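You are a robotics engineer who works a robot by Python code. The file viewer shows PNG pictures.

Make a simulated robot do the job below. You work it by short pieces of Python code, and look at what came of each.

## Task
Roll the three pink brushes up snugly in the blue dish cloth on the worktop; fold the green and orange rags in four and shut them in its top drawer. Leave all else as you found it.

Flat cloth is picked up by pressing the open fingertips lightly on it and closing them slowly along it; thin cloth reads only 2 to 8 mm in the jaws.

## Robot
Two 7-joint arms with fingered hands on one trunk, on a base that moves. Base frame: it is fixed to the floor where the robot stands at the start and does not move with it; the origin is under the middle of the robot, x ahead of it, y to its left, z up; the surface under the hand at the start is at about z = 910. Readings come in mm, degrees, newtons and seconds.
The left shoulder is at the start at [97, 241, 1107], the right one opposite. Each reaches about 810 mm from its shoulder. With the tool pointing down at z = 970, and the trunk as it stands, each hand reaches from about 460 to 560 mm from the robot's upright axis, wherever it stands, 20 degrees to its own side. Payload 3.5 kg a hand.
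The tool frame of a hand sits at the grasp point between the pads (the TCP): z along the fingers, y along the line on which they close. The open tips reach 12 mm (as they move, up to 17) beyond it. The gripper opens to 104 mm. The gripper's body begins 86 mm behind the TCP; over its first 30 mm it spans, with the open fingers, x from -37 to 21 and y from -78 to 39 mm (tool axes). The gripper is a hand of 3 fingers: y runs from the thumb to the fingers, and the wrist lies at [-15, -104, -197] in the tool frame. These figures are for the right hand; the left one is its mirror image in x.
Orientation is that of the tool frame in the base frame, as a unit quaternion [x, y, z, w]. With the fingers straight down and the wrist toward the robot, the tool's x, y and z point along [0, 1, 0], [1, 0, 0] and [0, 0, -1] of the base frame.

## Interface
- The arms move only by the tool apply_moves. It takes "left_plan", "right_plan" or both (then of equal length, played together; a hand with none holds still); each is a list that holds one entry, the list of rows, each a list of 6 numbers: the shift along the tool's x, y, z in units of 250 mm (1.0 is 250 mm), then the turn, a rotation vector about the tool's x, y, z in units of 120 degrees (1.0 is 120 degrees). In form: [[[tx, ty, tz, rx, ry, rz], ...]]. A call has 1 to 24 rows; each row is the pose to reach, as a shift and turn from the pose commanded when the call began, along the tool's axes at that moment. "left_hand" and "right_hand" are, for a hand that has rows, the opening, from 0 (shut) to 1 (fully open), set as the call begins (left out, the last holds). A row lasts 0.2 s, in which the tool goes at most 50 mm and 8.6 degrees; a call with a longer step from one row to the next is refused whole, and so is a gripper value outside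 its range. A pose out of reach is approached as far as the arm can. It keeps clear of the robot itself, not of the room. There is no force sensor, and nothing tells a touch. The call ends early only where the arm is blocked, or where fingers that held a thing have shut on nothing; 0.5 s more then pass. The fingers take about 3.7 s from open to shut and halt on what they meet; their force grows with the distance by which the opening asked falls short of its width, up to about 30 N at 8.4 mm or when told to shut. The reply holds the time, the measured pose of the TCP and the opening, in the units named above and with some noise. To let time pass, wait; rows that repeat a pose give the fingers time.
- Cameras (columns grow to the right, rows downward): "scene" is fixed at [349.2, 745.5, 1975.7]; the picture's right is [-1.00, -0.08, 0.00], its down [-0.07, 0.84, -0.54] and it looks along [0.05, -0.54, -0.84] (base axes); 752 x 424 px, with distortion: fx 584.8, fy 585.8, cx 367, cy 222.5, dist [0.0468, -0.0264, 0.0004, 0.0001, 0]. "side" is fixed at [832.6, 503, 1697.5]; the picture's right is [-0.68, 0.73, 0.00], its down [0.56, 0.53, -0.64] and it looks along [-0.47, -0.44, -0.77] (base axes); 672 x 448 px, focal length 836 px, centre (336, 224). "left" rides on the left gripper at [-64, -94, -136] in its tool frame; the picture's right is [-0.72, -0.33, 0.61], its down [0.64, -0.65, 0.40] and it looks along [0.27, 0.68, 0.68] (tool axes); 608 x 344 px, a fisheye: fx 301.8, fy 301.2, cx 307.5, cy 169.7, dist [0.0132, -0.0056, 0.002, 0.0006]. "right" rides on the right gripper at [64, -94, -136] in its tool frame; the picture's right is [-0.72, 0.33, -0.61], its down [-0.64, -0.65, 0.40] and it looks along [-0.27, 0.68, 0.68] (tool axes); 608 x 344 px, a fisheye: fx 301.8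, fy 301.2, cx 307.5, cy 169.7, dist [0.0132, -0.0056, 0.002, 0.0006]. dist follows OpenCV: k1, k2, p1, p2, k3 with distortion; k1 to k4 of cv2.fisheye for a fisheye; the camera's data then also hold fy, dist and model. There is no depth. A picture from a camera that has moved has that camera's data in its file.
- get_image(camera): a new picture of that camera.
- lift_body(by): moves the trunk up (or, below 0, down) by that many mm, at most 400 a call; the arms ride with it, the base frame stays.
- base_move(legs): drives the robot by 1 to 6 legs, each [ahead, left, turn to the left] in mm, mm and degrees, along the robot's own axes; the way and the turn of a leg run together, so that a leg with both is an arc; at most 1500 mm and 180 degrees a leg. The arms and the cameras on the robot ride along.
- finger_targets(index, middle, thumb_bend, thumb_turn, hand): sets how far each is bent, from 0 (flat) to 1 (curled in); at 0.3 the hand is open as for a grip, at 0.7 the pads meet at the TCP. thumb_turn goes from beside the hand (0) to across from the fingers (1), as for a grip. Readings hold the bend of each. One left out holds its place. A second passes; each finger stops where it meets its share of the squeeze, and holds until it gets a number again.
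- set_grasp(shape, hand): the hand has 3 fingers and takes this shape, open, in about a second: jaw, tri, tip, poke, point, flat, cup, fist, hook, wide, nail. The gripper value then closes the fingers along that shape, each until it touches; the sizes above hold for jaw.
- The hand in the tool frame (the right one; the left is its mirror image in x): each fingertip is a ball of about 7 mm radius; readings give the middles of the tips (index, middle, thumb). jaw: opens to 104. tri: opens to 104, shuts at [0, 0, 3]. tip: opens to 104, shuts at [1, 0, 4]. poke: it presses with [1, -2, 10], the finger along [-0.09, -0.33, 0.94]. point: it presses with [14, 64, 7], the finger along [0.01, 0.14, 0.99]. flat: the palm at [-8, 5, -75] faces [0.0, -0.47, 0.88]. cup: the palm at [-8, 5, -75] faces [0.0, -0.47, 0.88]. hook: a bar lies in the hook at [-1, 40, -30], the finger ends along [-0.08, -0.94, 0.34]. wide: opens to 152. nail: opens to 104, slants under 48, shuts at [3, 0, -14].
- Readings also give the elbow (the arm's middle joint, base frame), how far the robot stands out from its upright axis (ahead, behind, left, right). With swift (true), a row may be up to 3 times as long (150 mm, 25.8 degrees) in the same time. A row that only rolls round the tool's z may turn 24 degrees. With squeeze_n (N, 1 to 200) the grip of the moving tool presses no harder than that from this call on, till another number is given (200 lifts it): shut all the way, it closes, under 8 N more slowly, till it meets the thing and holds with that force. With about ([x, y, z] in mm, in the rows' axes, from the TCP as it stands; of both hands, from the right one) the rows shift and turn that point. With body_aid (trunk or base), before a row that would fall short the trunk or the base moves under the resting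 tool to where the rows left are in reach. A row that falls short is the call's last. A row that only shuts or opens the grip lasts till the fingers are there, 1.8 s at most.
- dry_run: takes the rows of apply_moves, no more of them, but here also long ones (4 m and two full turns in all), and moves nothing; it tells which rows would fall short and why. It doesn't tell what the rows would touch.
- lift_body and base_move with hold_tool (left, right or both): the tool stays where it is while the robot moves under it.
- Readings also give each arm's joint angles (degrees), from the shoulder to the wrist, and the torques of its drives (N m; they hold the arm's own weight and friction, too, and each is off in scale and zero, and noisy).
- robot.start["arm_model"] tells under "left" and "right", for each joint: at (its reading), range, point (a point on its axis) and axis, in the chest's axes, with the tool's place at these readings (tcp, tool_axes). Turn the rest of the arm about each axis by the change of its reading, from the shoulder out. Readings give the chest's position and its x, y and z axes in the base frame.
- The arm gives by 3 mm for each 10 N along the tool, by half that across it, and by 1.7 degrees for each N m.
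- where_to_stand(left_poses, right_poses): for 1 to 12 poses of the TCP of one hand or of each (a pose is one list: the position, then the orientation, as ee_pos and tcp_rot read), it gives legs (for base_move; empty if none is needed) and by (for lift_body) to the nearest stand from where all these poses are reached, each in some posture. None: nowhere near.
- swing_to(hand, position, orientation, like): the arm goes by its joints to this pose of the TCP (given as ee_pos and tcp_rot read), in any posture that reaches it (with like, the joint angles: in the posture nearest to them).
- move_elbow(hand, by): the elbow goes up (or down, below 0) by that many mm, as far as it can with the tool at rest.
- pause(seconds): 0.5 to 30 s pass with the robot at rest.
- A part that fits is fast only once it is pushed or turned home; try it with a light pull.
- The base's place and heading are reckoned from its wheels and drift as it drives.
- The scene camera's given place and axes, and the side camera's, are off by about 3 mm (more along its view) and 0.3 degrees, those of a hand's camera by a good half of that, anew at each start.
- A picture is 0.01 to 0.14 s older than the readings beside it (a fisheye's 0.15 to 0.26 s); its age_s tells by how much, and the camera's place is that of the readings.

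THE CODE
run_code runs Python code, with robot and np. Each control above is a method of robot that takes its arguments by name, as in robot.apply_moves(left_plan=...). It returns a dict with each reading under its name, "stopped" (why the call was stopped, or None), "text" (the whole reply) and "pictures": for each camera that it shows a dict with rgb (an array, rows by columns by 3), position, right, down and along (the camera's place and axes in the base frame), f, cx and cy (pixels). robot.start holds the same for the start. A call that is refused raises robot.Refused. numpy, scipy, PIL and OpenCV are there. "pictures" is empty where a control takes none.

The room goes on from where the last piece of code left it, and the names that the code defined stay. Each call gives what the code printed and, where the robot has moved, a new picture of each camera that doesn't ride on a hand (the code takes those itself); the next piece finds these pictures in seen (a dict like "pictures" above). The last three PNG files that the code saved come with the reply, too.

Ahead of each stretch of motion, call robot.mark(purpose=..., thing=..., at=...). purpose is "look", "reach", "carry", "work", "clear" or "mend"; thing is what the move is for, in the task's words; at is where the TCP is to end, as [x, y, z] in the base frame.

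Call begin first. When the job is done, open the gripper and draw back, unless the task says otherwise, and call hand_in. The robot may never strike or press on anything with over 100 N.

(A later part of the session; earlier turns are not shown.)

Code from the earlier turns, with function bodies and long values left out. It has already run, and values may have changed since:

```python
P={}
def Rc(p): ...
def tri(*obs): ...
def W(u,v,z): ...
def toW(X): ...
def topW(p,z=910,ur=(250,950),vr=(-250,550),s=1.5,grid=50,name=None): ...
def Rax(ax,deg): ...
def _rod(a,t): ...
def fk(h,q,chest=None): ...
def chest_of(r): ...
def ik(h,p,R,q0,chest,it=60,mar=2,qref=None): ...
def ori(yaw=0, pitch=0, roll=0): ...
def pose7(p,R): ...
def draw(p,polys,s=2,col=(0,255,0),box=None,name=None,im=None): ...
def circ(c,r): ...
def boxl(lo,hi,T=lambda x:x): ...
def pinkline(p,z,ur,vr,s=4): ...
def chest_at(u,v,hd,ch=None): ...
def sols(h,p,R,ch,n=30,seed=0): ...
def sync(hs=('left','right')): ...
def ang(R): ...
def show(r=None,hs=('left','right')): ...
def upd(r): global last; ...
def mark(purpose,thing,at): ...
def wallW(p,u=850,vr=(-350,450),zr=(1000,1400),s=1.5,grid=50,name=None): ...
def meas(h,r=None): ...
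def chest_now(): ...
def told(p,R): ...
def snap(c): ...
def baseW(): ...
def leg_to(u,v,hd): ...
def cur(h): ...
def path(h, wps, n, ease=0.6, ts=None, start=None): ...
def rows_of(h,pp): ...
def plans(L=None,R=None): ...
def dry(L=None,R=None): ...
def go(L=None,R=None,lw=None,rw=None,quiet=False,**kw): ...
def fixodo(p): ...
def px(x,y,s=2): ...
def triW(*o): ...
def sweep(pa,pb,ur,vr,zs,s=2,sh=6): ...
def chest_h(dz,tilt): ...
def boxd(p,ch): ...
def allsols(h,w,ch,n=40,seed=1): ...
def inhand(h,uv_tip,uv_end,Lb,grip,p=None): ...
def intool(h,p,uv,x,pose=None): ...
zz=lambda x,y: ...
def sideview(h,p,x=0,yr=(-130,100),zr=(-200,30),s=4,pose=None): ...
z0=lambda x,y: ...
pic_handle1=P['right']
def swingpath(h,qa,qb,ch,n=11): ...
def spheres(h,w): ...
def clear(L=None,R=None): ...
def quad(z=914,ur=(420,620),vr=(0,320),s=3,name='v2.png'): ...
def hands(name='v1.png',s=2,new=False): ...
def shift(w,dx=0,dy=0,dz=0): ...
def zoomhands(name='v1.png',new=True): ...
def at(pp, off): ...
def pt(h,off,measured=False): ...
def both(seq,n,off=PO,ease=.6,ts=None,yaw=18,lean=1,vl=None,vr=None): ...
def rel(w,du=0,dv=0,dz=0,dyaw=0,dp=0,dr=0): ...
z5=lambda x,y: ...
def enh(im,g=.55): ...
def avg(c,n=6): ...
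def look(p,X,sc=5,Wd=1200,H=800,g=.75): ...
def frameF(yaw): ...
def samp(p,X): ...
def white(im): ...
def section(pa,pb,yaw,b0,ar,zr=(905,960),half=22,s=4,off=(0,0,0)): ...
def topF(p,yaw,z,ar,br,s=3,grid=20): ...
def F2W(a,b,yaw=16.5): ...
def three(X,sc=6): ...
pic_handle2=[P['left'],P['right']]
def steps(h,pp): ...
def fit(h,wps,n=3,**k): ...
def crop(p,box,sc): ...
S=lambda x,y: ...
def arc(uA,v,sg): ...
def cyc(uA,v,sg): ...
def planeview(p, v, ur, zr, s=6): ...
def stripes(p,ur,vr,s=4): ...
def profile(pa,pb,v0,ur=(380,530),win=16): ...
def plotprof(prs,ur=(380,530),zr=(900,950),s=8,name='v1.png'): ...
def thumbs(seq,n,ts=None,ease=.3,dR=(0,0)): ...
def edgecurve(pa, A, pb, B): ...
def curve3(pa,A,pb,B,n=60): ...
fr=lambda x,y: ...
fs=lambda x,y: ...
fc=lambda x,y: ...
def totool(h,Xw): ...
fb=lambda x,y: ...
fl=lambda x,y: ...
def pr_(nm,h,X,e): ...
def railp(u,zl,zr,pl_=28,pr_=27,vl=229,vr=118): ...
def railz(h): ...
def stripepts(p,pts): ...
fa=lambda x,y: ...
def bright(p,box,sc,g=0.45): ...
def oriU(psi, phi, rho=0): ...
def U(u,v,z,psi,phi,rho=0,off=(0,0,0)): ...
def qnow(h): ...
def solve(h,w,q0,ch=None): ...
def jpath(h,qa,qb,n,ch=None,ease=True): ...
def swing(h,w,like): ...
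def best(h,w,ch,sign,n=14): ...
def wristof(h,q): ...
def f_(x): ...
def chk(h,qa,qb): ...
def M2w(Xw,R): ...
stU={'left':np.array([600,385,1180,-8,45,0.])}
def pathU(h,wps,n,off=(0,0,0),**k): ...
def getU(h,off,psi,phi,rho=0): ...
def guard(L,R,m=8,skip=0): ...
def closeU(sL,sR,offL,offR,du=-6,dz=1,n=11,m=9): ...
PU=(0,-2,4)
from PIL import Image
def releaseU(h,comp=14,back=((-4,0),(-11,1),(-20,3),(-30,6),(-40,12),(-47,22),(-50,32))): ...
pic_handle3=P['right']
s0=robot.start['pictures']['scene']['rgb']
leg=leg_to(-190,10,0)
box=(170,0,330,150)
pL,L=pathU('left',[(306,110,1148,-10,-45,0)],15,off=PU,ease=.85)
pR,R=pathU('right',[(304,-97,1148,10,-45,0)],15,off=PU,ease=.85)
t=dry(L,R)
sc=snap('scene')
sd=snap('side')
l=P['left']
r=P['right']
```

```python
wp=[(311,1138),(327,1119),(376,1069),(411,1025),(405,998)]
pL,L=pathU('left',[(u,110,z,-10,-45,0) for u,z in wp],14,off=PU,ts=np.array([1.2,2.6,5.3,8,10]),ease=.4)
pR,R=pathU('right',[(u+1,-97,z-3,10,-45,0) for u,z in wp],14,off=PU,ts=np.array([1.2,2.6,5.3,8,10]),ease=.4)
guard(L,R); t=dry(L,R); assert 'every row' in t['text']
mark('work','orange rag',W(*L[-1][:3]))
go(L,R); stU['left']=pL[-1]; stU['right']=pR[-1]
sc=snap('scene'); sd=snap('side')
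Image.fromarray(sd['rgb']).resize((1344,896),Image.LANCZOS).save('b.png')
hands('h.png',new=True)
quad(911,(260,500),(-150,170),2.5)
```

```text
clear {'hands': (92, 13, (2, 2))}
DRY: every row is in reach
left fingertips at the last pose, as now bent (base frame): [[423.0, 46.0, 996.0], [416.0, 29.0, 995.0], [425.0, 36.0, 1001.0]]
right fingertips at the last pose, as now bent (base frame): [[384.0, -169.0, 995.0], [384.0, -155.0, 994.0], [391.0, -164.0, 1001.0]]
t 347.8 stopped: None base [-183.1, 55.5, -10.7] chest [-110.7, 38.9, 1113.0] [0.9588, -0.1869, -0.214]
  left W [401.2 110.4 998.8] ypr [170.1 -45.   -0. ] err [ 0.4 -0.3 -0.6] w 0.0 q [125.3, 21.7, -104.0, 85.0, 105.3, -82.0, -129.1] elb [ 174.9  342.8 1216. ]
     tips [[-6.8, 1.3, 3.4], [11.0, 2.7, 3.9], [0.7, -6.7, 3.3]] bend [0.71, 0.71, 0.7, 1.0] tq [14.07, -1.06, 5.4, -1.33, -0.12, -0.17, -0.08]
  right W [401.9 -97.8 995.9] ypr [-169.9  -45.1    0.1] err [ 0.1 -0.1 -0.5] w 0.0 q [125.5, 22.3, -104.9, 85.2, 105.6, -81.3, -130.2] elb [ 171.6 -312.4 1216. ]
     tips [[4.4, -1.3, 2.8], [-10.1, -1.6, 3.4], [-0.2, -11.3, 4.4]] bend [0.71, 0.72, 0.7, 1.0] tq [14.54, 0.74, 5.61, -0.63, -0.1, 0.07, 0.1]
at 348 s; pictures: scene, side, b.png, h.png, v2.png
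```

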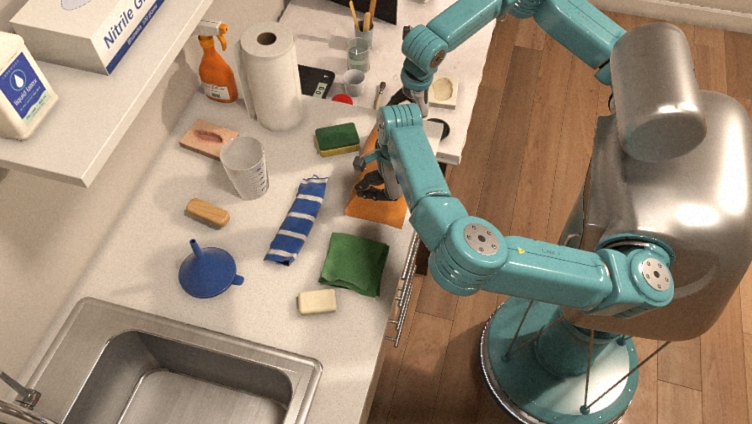

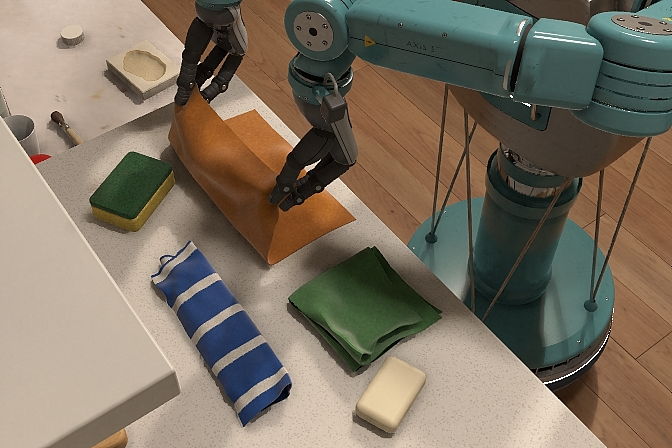

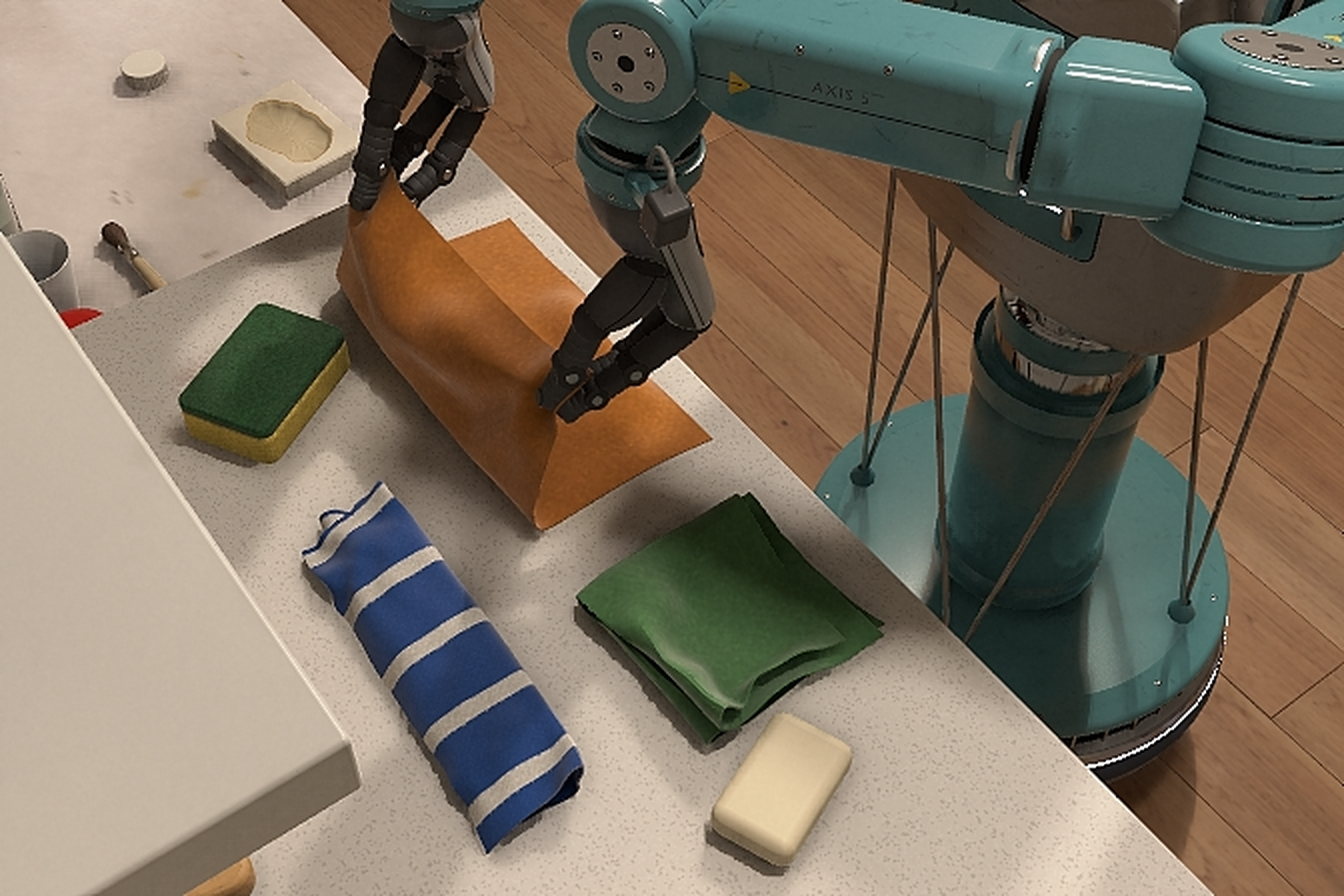

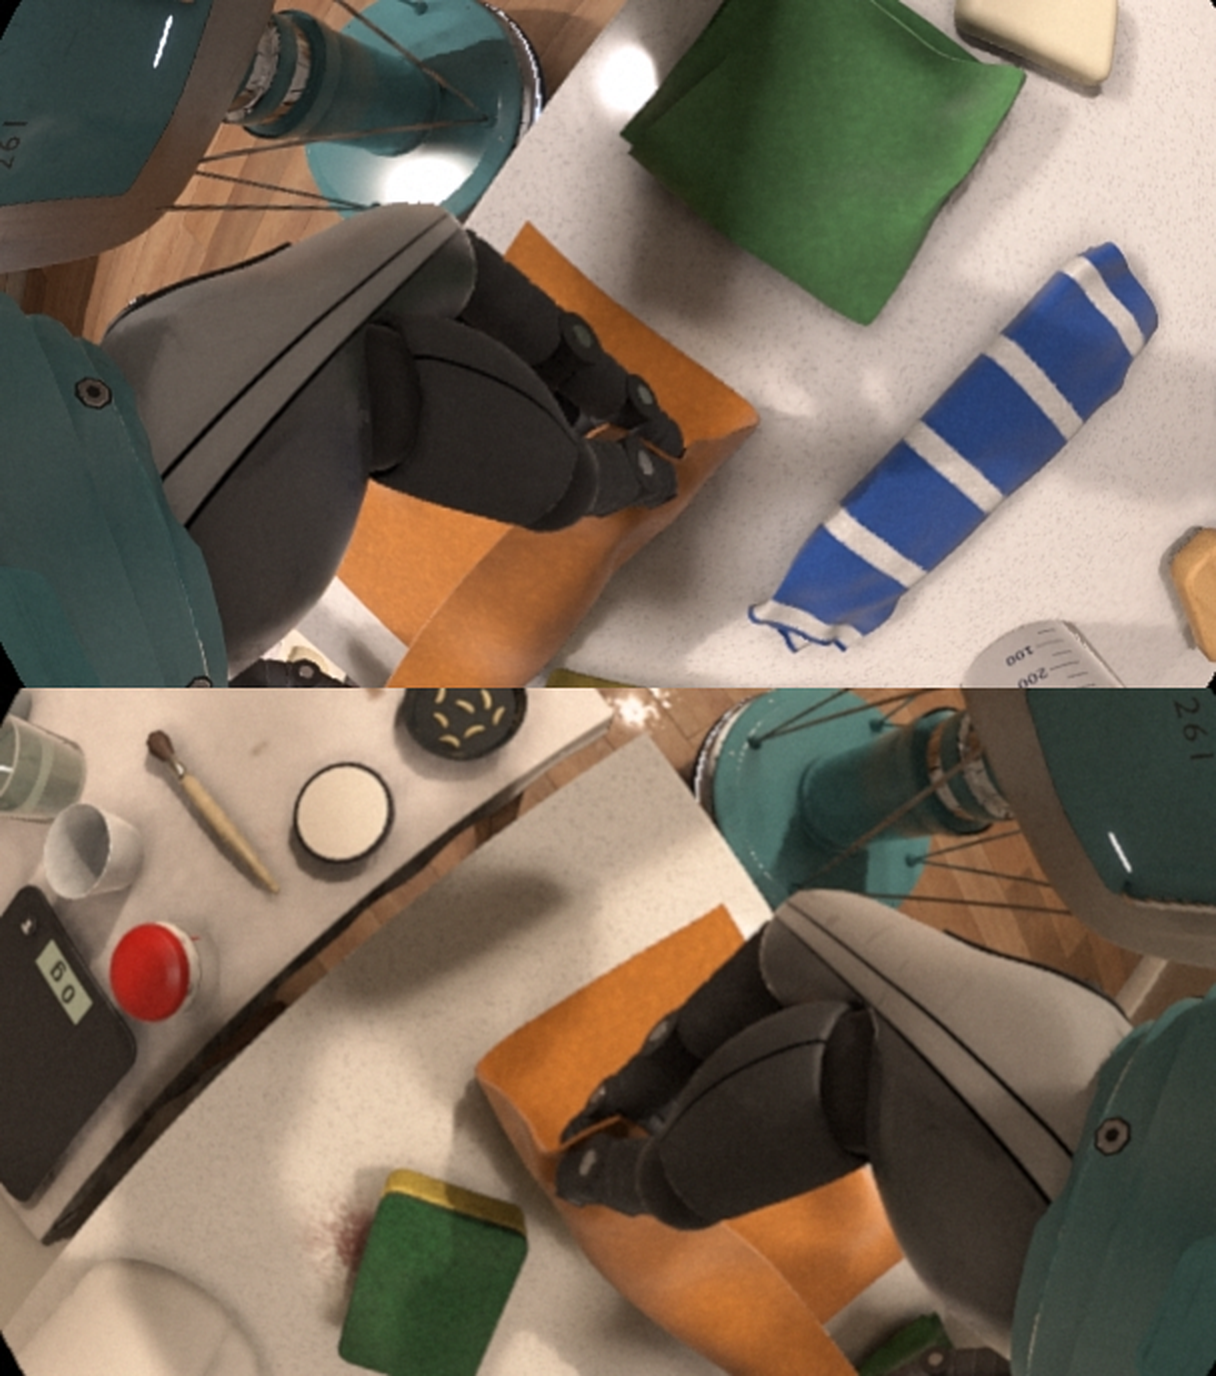

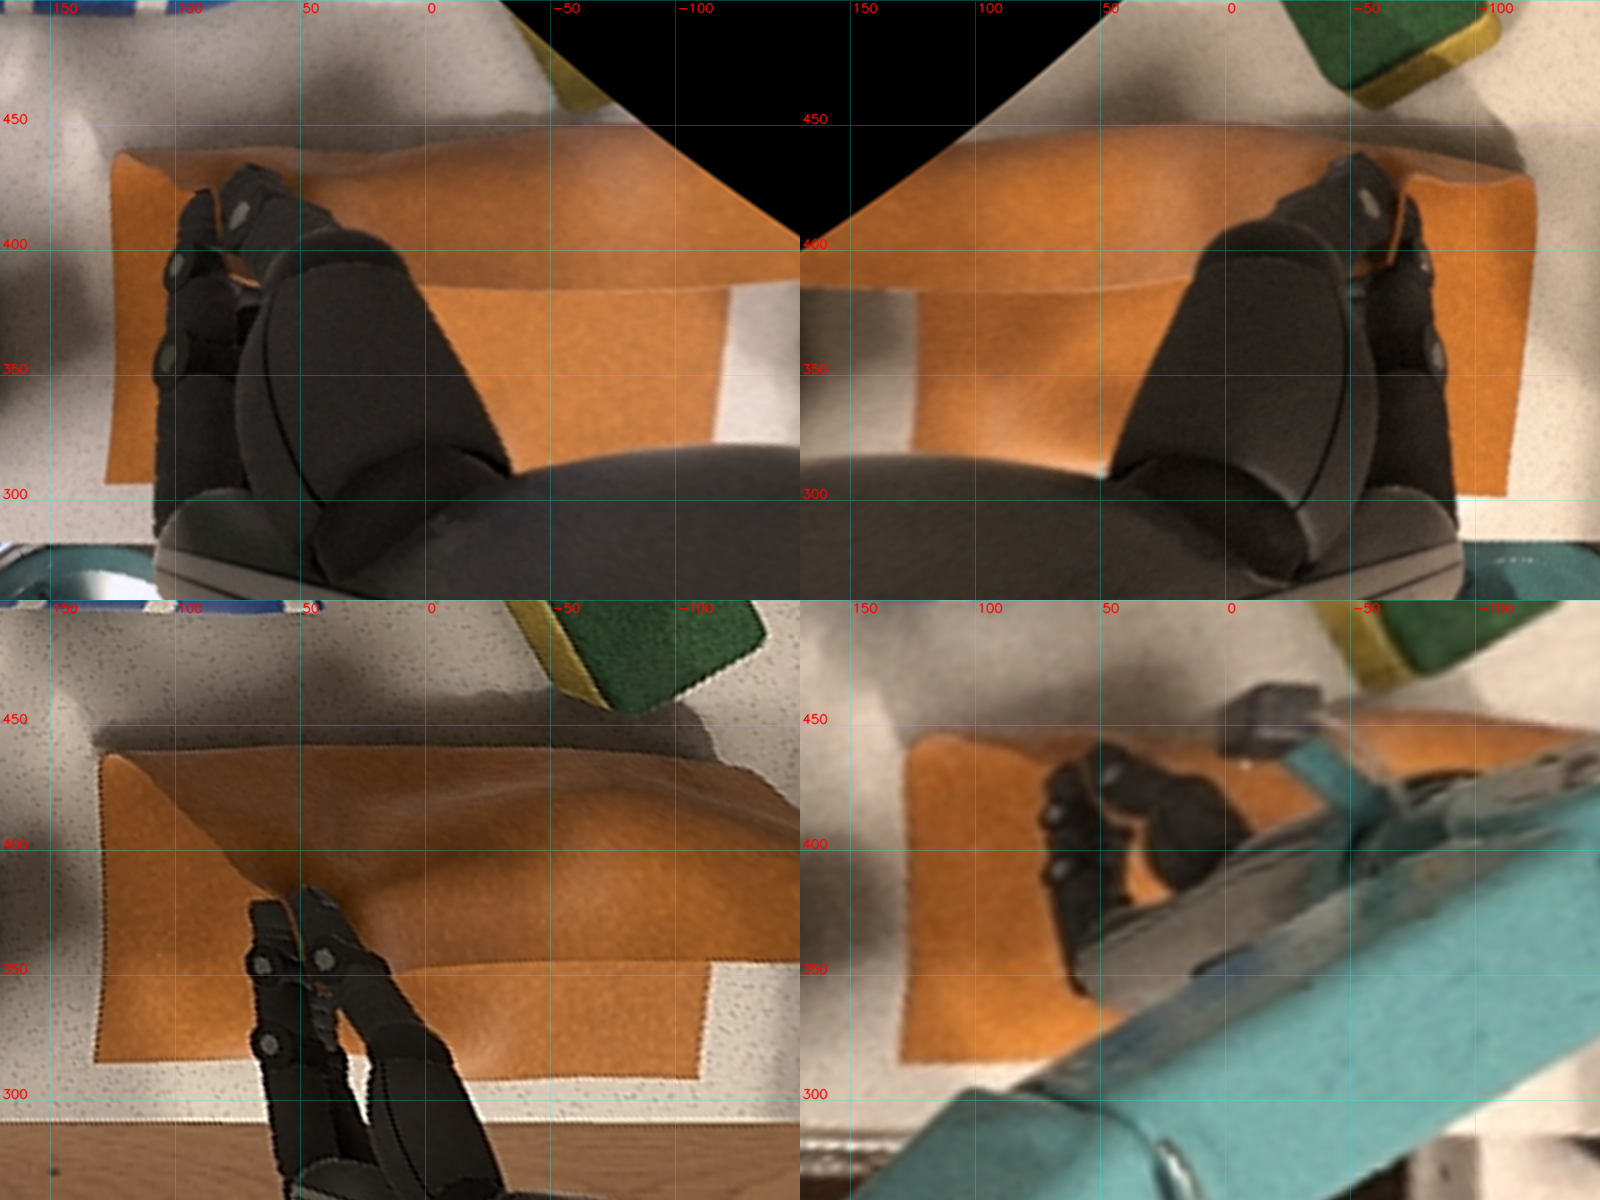

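```python
wp=[(385,984),(363,961),(347,938),(342,926)]
pL,L=pathU('left',[(u,112,z,-10,-46,0) for u,z in wp],9,off=PU,ease=.6)
pR,R=pathU('right',[(u-3,-95.5,z,10,-46,0) for u,z in wp],9,off=PU,ease=.6)
guard(L,R); t=dry(L,R); assert 'every row' in t['text']
mark('work','orange rag',W(*L[-1][:3]))
go(L,R); stU['left']=pL[-1]; stU['right']=pR[-1]
sc=snap('scene'); sd=snap('side')
Image.fromarray(sd['rgb']).resize((1344,896),Image.LANCZOS).save('b.png')
hands('h.png',new=True)
quad(913,(260,500),(-150,170),2.5)
```

```text
clear {'hands': (91, 8, (2, 2))}
DRY: every row is in reach
left fingertips at the last pose, as now bent (base frame): [[361.0, 60.0, 924.0], [354.0, 43.0, 923.0], [364.0, 50.0, 929.0]]
right fingertips at the last pose, as now bent (base frame): [[318.0, -155.0, 926.0], [319.0, -141.0, 925.0], [326.0, -150.0, 932.0]]
t 350.2 stopped: None base [-183.0, 55.5, -10.7] chest [-111.0, 39.0, 1113.7] [0.959, -0.1869, -0.2132]
  left W [338.1 113.3 927.5] ypr [169.9 -43.9   0. ] err [0.3 0.5 0. ] w 0.0 q [122.7, 26.9, -109.0, 104.6, 99.1, -73.6, -115.3] elb [ 171.9  368.8 1199. ]
     tips [[-6.8, 1.3, 3.4], [11.0, 2.7, 3.9], [0.7, -6.7, 3.3]] bend [0.71, 0.71, 0.7, 1.0] tq [12.81, -1.41, 5.64, -1.32, -0.08, -0.15, -0.08]
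  right W [335.2 -96.1 927.5] ypr [-169.8  -44.4    0.2] err [0.3 0.1 0. ] w 0.0 q [122.8, 27.2, -109.1, 105.6, 98.5, -73.4, -115.0] elb [ 168.2 -337.5 1199. ]
     tips [[4.4, -1.3, 2.8], [-10.1, -1.6, 3.4], [-0.2, -11.3, 4.4]] bend [0.71, 0.72, 0.7, 1.0] tq [12.61, 0.48, 5.77, -0.65, -0.05, -0.04, 0.04]
at 350 s; pictures: scene, side, b.png, h.png, v2.png
```

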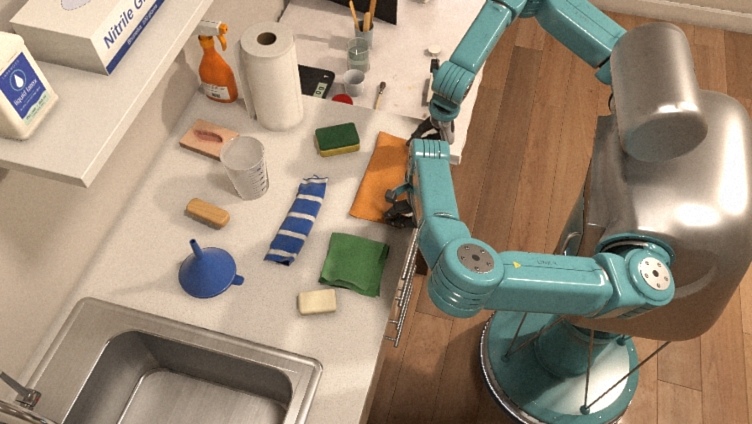

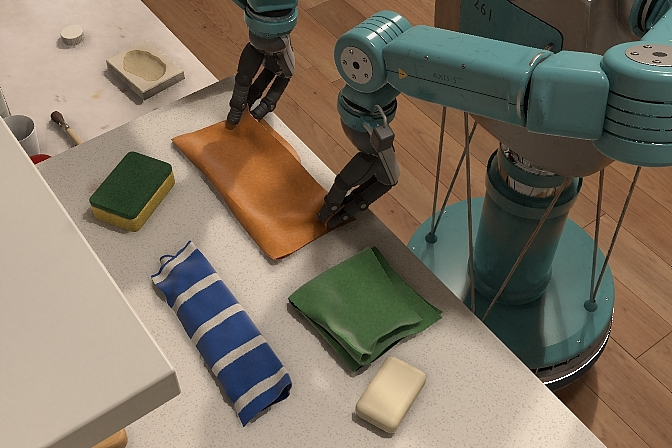

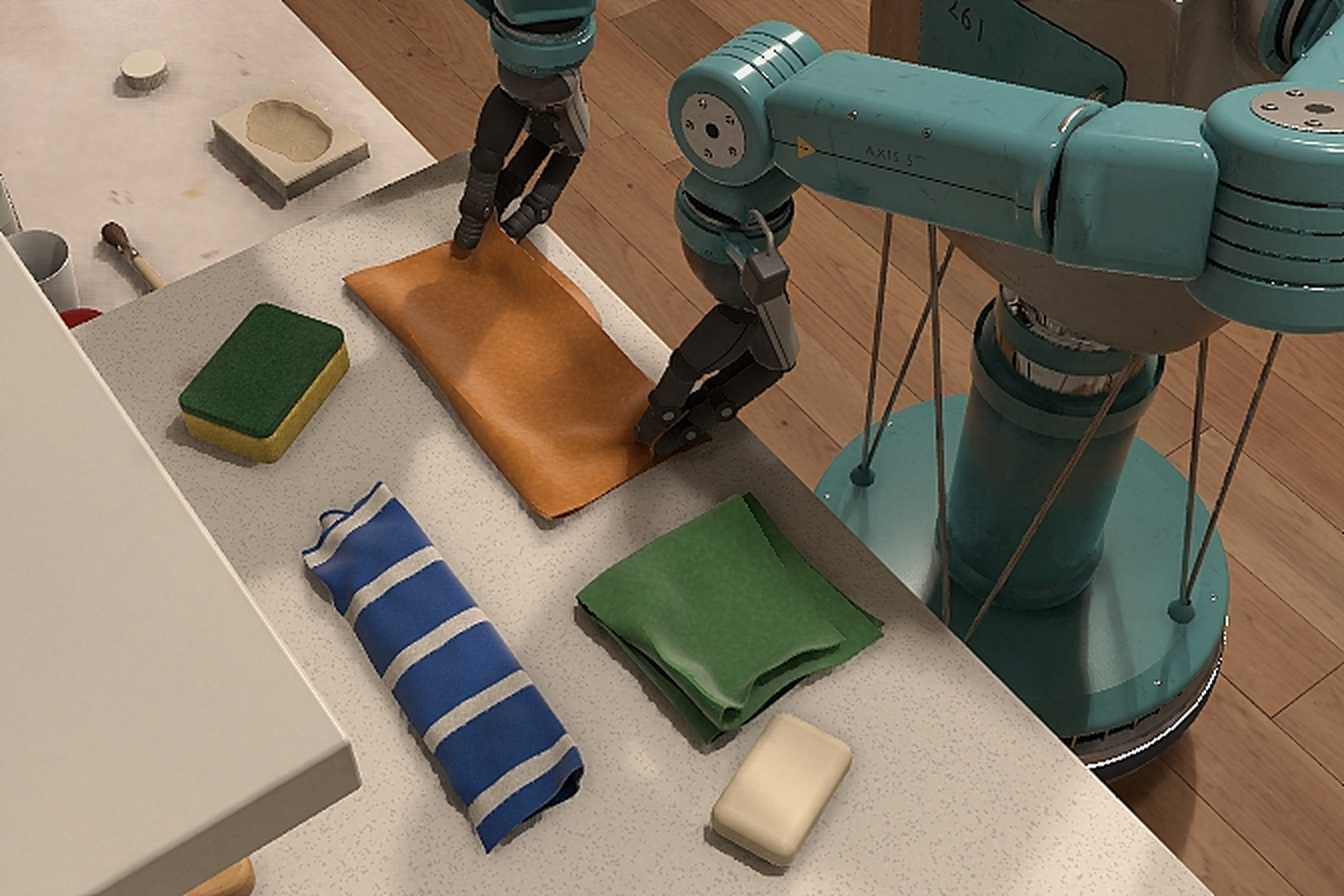

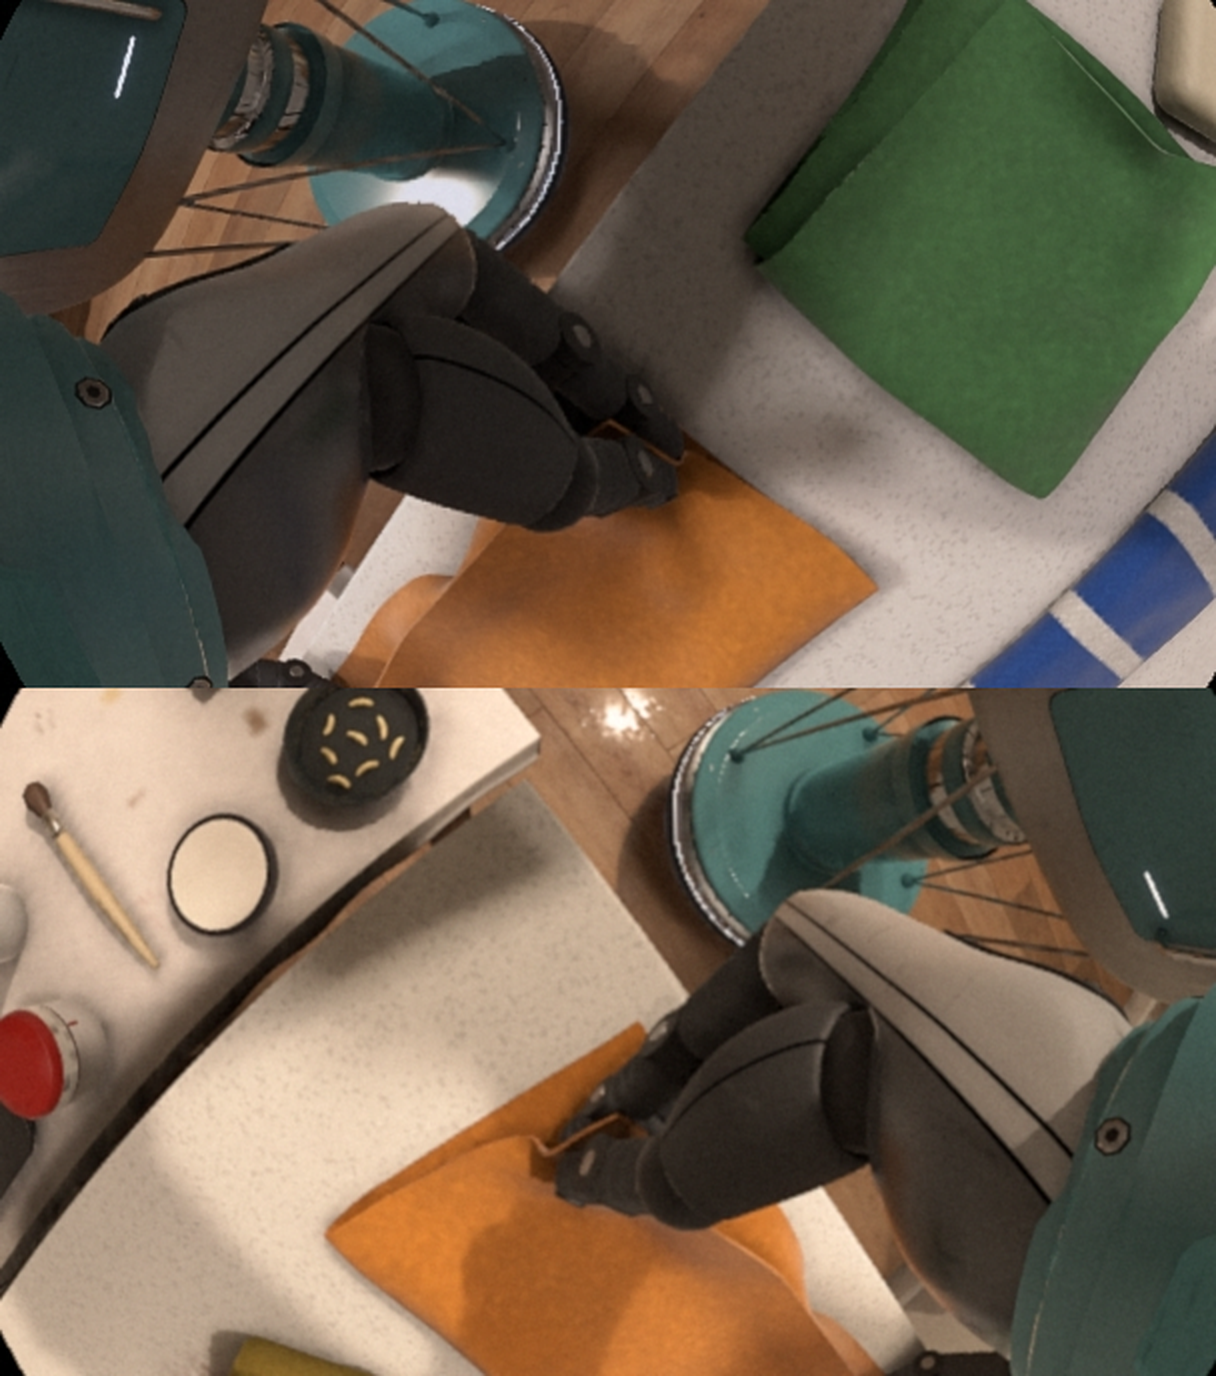

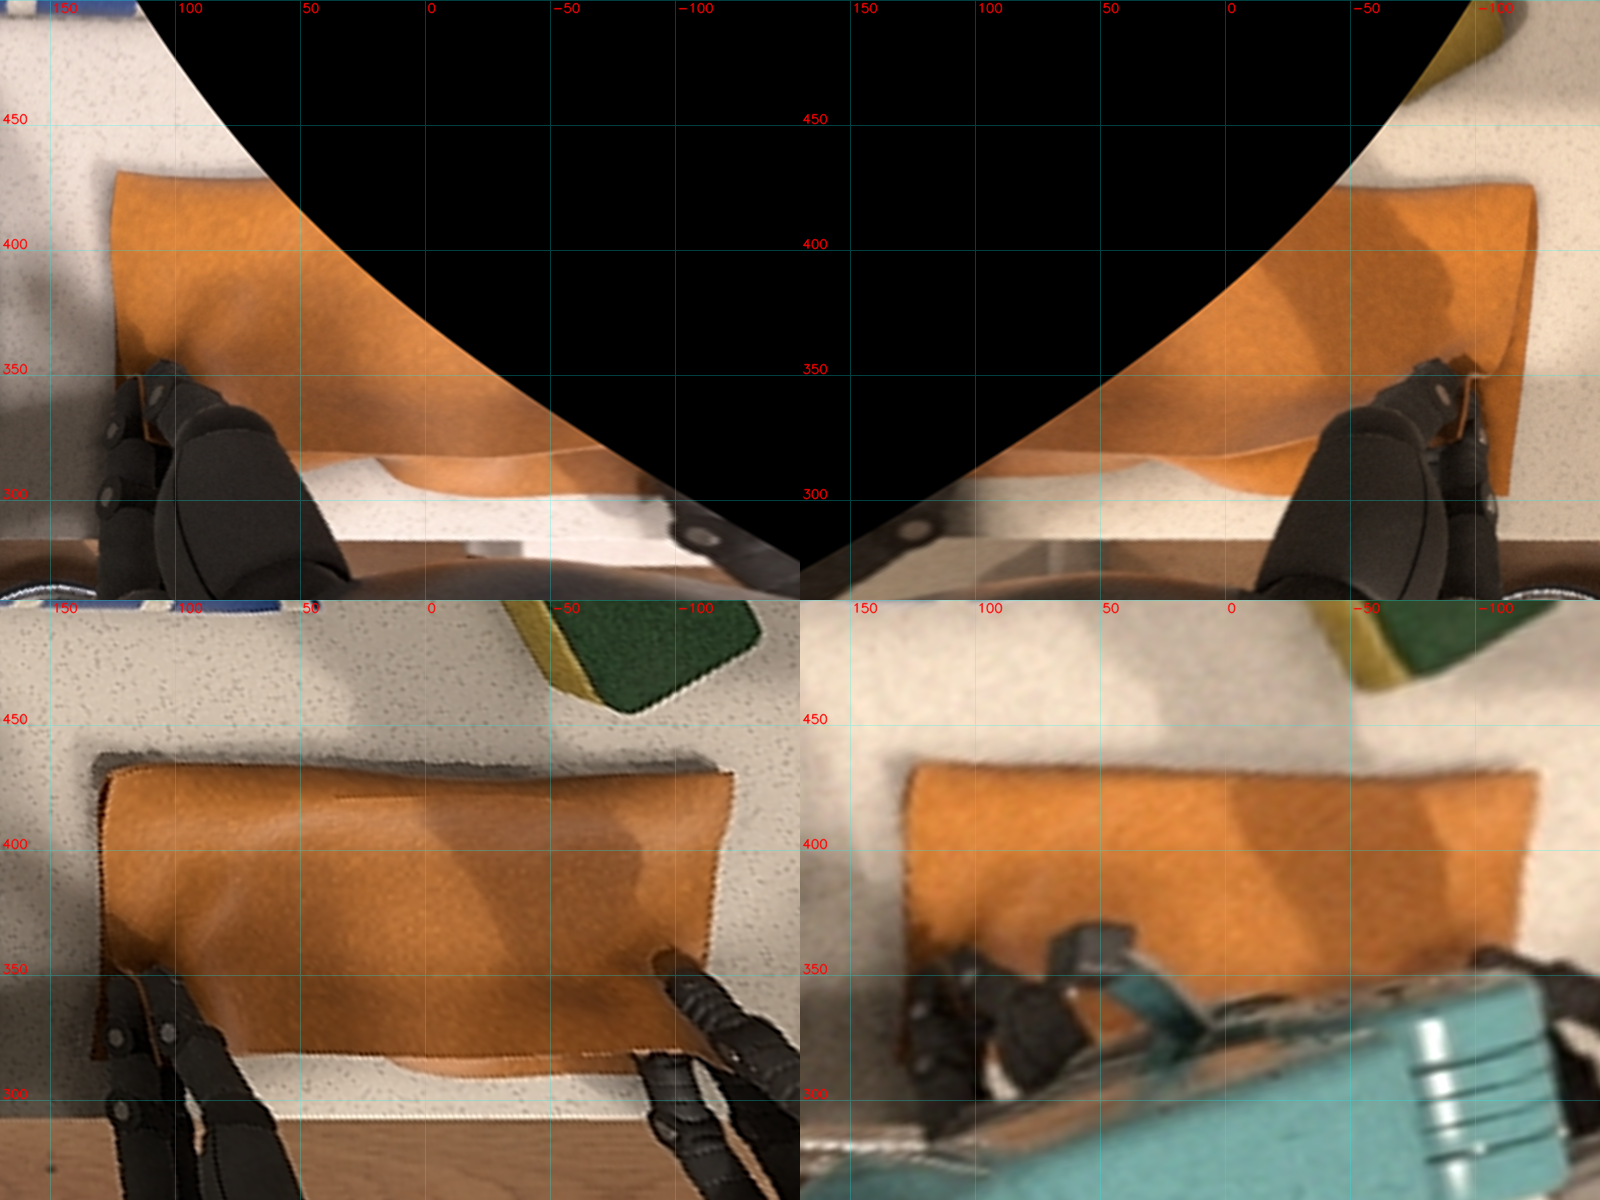

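```python
L=np.array([rel(cur('left'),du=d) for d in (-2.5,-5)]); R=np.array([rel(cur('right'),du=d,dv=d*.3) for d in (-3,-6)])
go(L,R,quiet=True)
L=releaseU('left'); R=releaseU('right')
t=dry(L,R); assert 'every row' in t['text']
mark('clear','orange rag',W(*L[-1][:3]))
go(L,R,lw=16,rw=16)
sc=snap('scene'); sd=snap('side')
Image.fromarray(sd['rgb']).resize((1344,896),Image.LANCZOS).save('b.png')
hands('h.png',new=True)
quad(913,(260,500),(-150,170),2.5)
pic_handle4=[avg('left',3),avg('right',3),avg('scene',3)]
```

```text
DRY: every row is in reach
left fingertips at the last pose, as now bent (base frame): [[317.0, 66.0, 966.0], [310.0, 50.0, 965.0], [319.0, 57.0, 971.0]]
right fingertips at the last pose, as now bent (base frame): [[273.0, -146.0, 968.0], [274.0, -132.0, 967.0], [281.0, -142.0, 974.0]]
t 354.2 stopped: None base [-183.1, 55.5, -10.7] chest [-110.4, 38.9, 1112.3] [0.9586, -0.1869, -0.2148]
  left W [292.7 110.9 969.1] ypr [169.9 -43.9   0. ] err [-0.  -0.1 -0.1] w 15.3 q [129.0, 29.2, -105.5, 113.7, 104.0, -77.1, -109.1] elb [ 156.6  380.1 1225. ]
     tips [[-6.2, 14.4, 4.6], [10.9, 15.1, 3.7], [0.6, -16.3, 3.0]] bend [0.64, 0.64, 0.65, 1.0] tq [11.02, -1.34, 5.13, -1.26, -0.22, -0.03, 0.0]
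  right W [288.9 -96.2 969.1] ypr [-169.8  -44.3    0.2] err [ 0.1  0.1 -0.1] w 15.3 q [128.9, 30.1, -105.2, 115.1, 103.2, -77.3, -108.8] elb [ 151.4 -350.8 1224. ]
     tips [[6.0, 14.8, 3.9], [-10.6, 14.6, 4.0], [-0.2, -16.7, 2.9]] bend [0.63, 0.64, 0.64, 1.0] tq [11.93, 0.44, 5.41, -0.67, -0.08, -0.07, 0.02]
at 354 s; pictures: scene, side, b.png, h.png, v2.png
```

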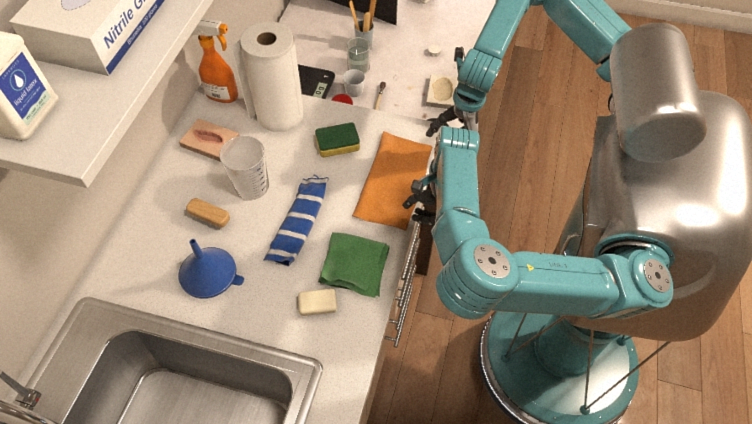

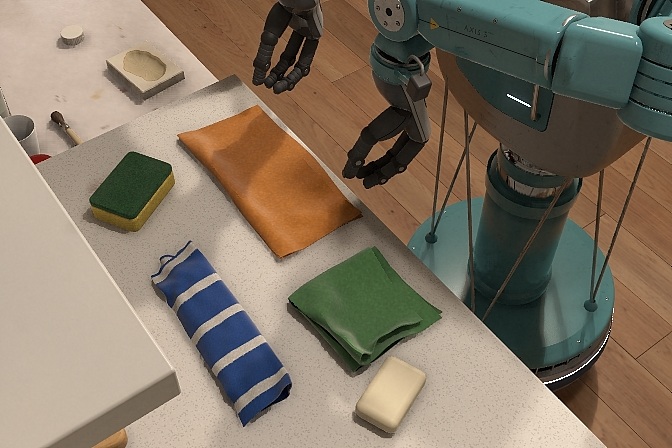

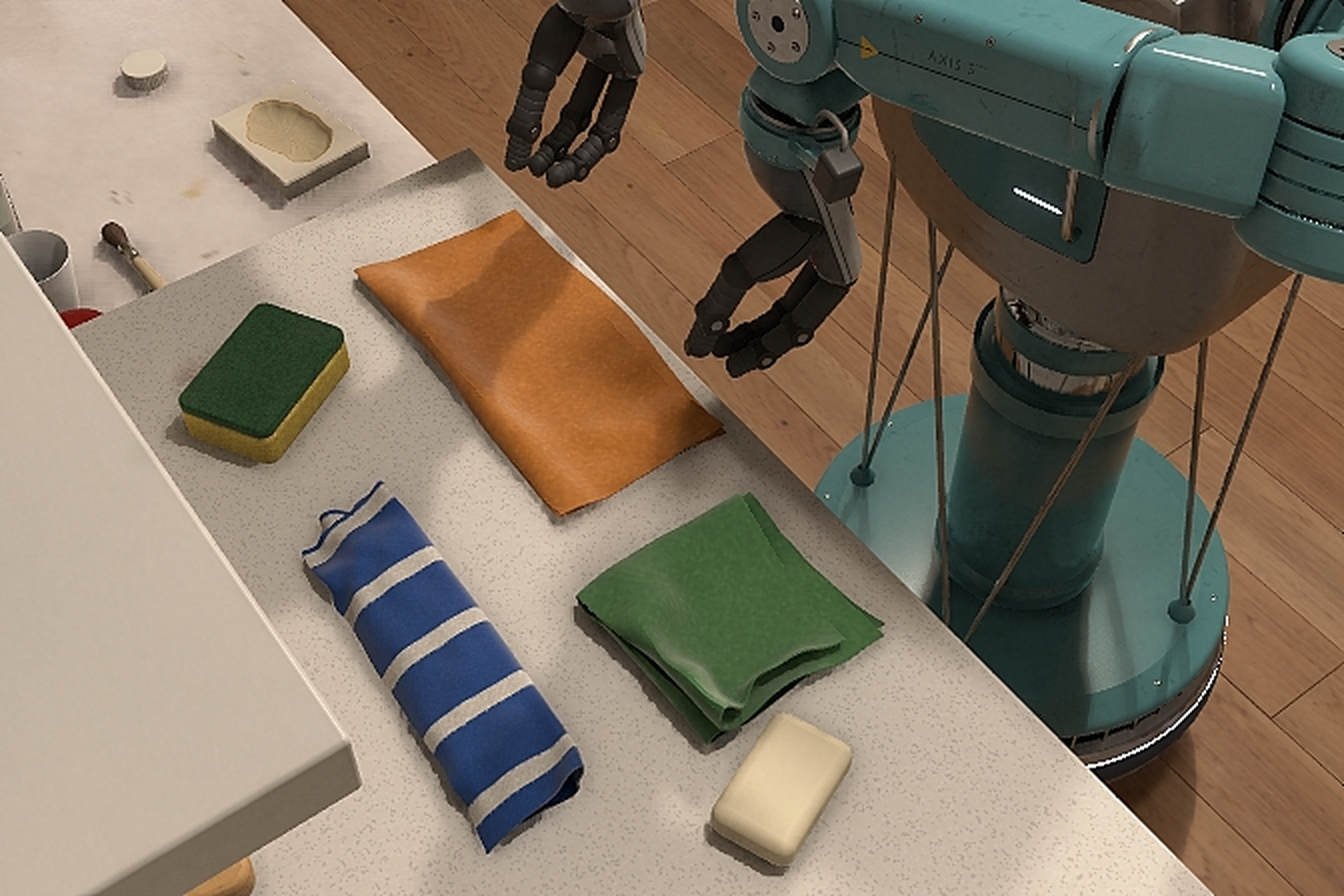

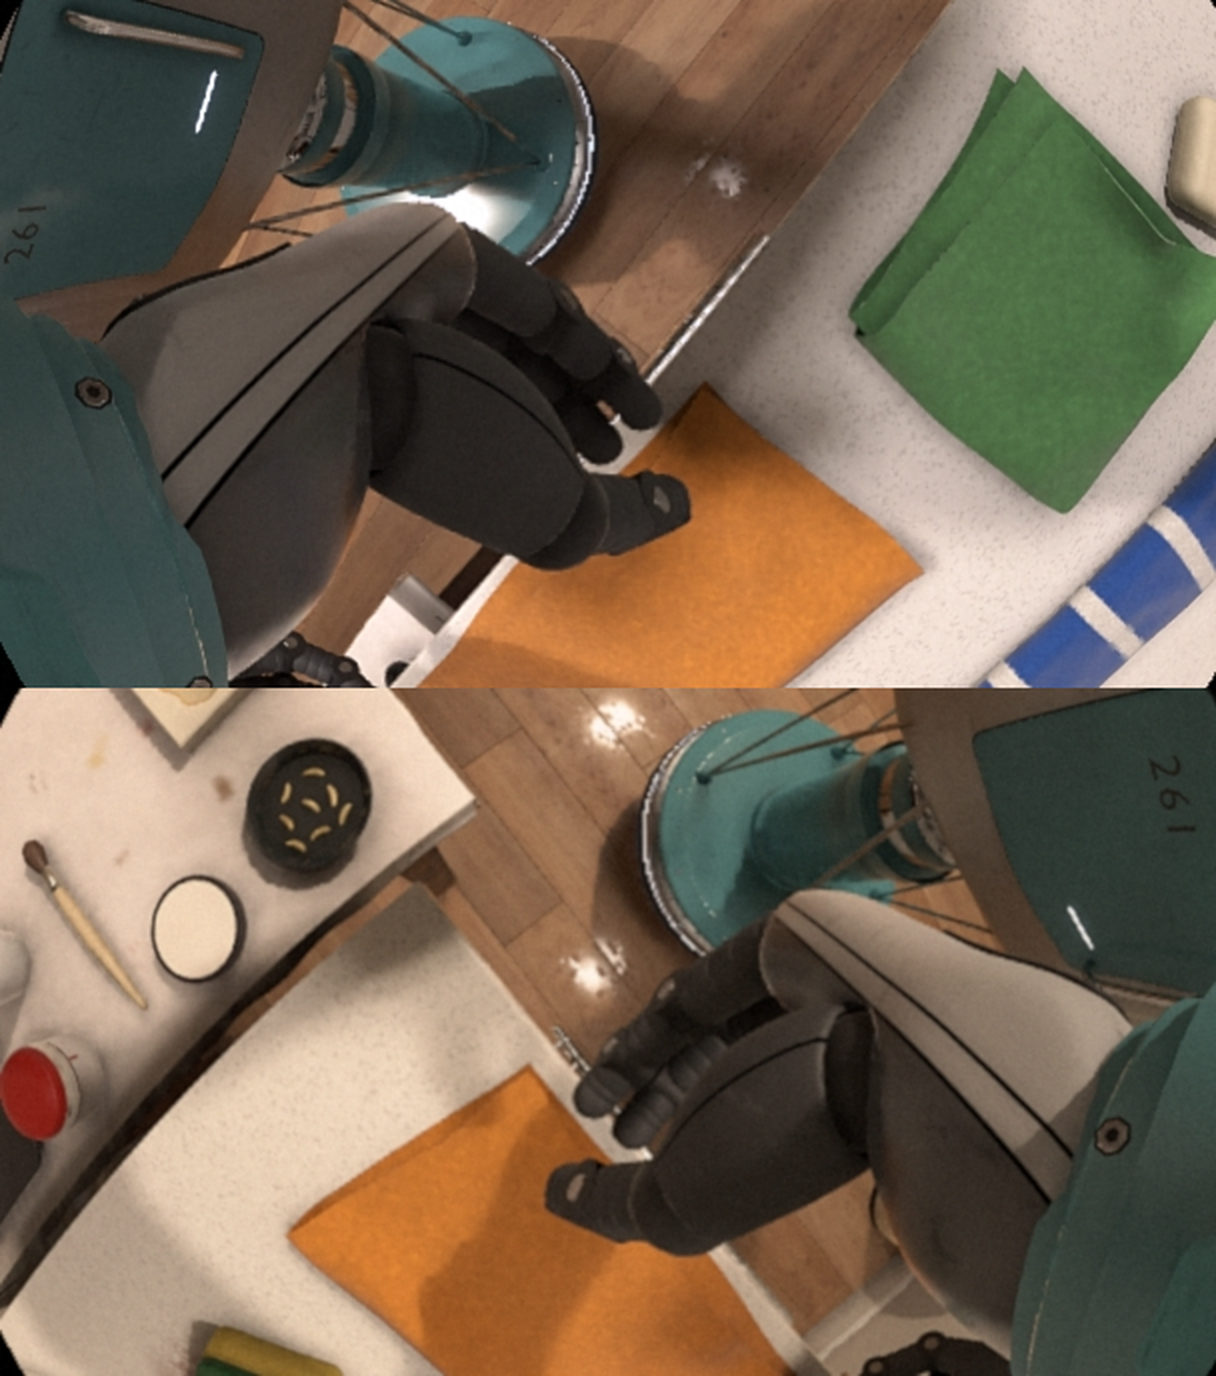

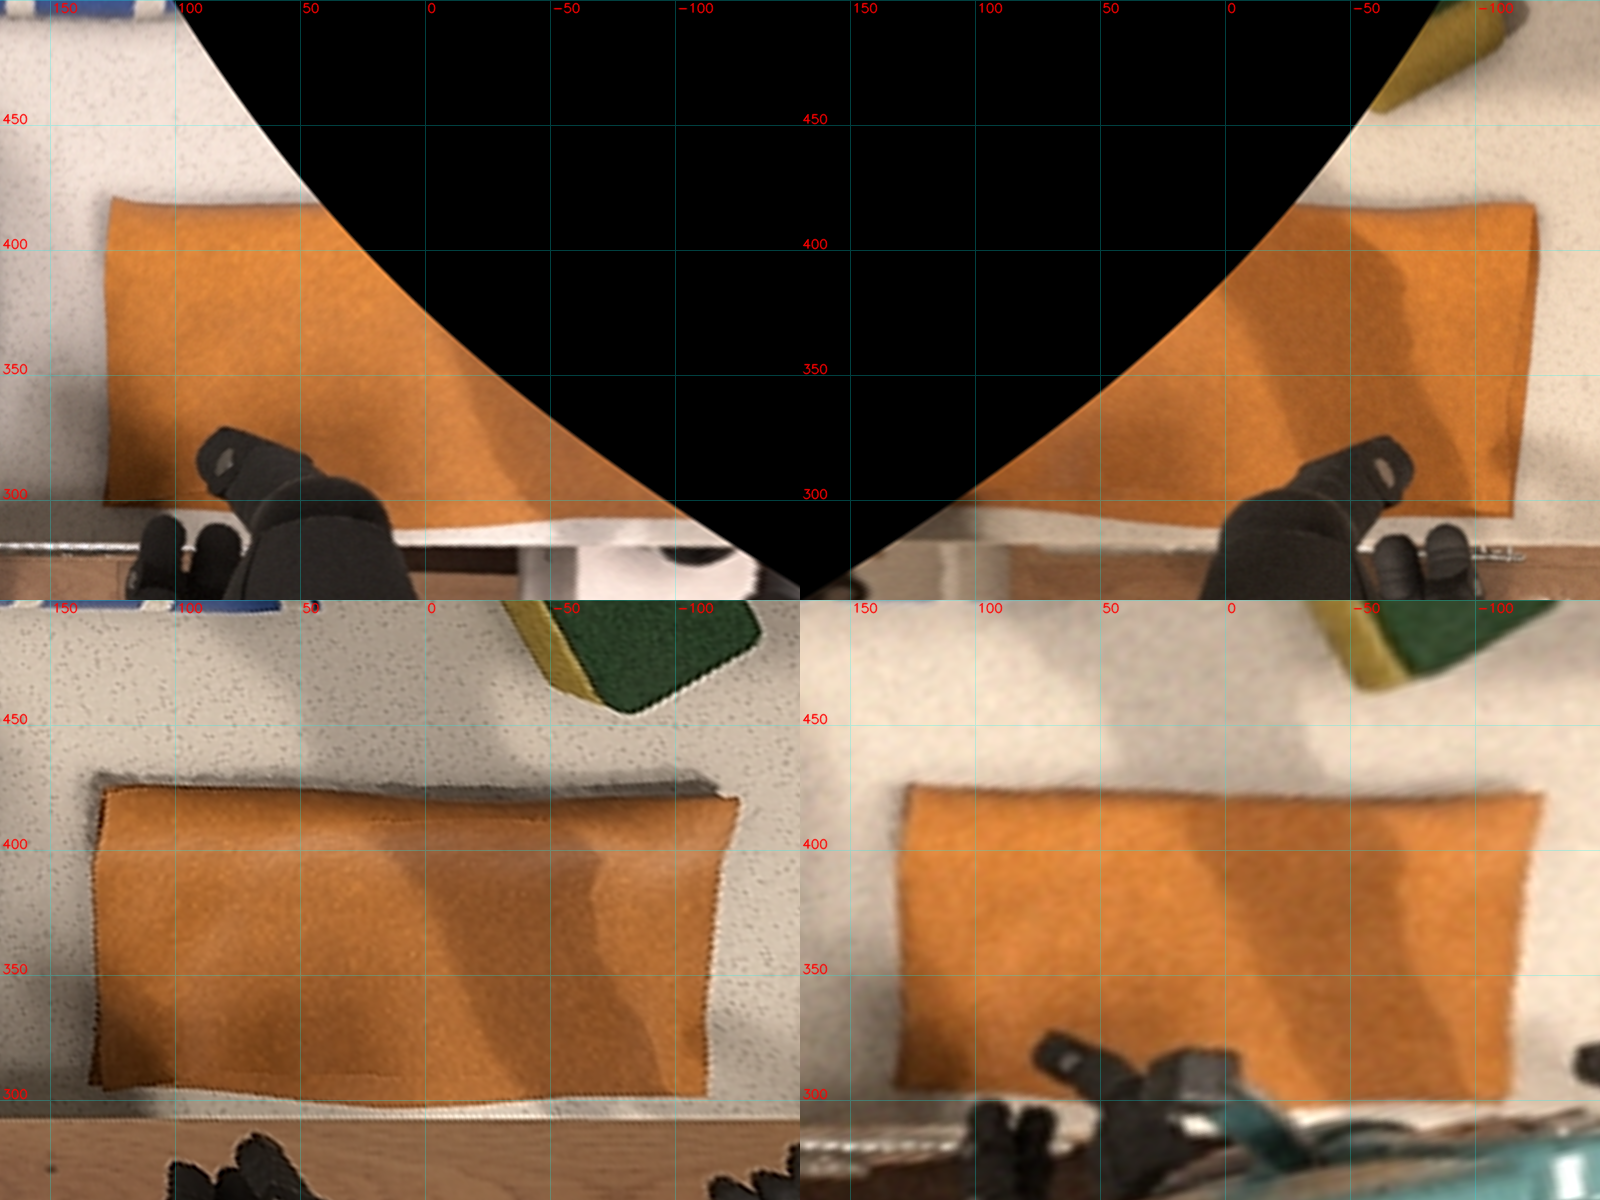

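```python
def big(p,box,s,g=.7):
    im=Image.fromarray(p['rgb']).crop(box).resize(((box[2]-box[0])*s,(box[3]-box[1])*s),Image.BICUBIC)
    return (255*(np.array(im)/255.)**g).astype('uint8')
Image.fromarray(big(pic_handle4[2],(370,190,450,360),7)).save('a.png')
Image.fromarray(big(pic_handle3,(350,0,470,120),9)).save('b.png')
Image.fromarray(np.vstack([np.array(Image.fromarray(p['rgb']).resize((1216,688),Image.LANCZOS)) for p in pic_handle2])).save('h.png')
for p in pic_handle2+[pic_handle3]+pic_handle4: print(toW(p['position']).round())
print(type(pic_handle1))
```

```text
[ 236.  229. 1072.]
[ 234.  118. 1073.]
[ 225. -186. 1234.]
[ 278.  179. 1132.]
[ 273. -164. 1132.]
[ 203.  798. 1976.]
<class 'dict'>
at 354 s; pictures: a.png, b.png, h.png
```

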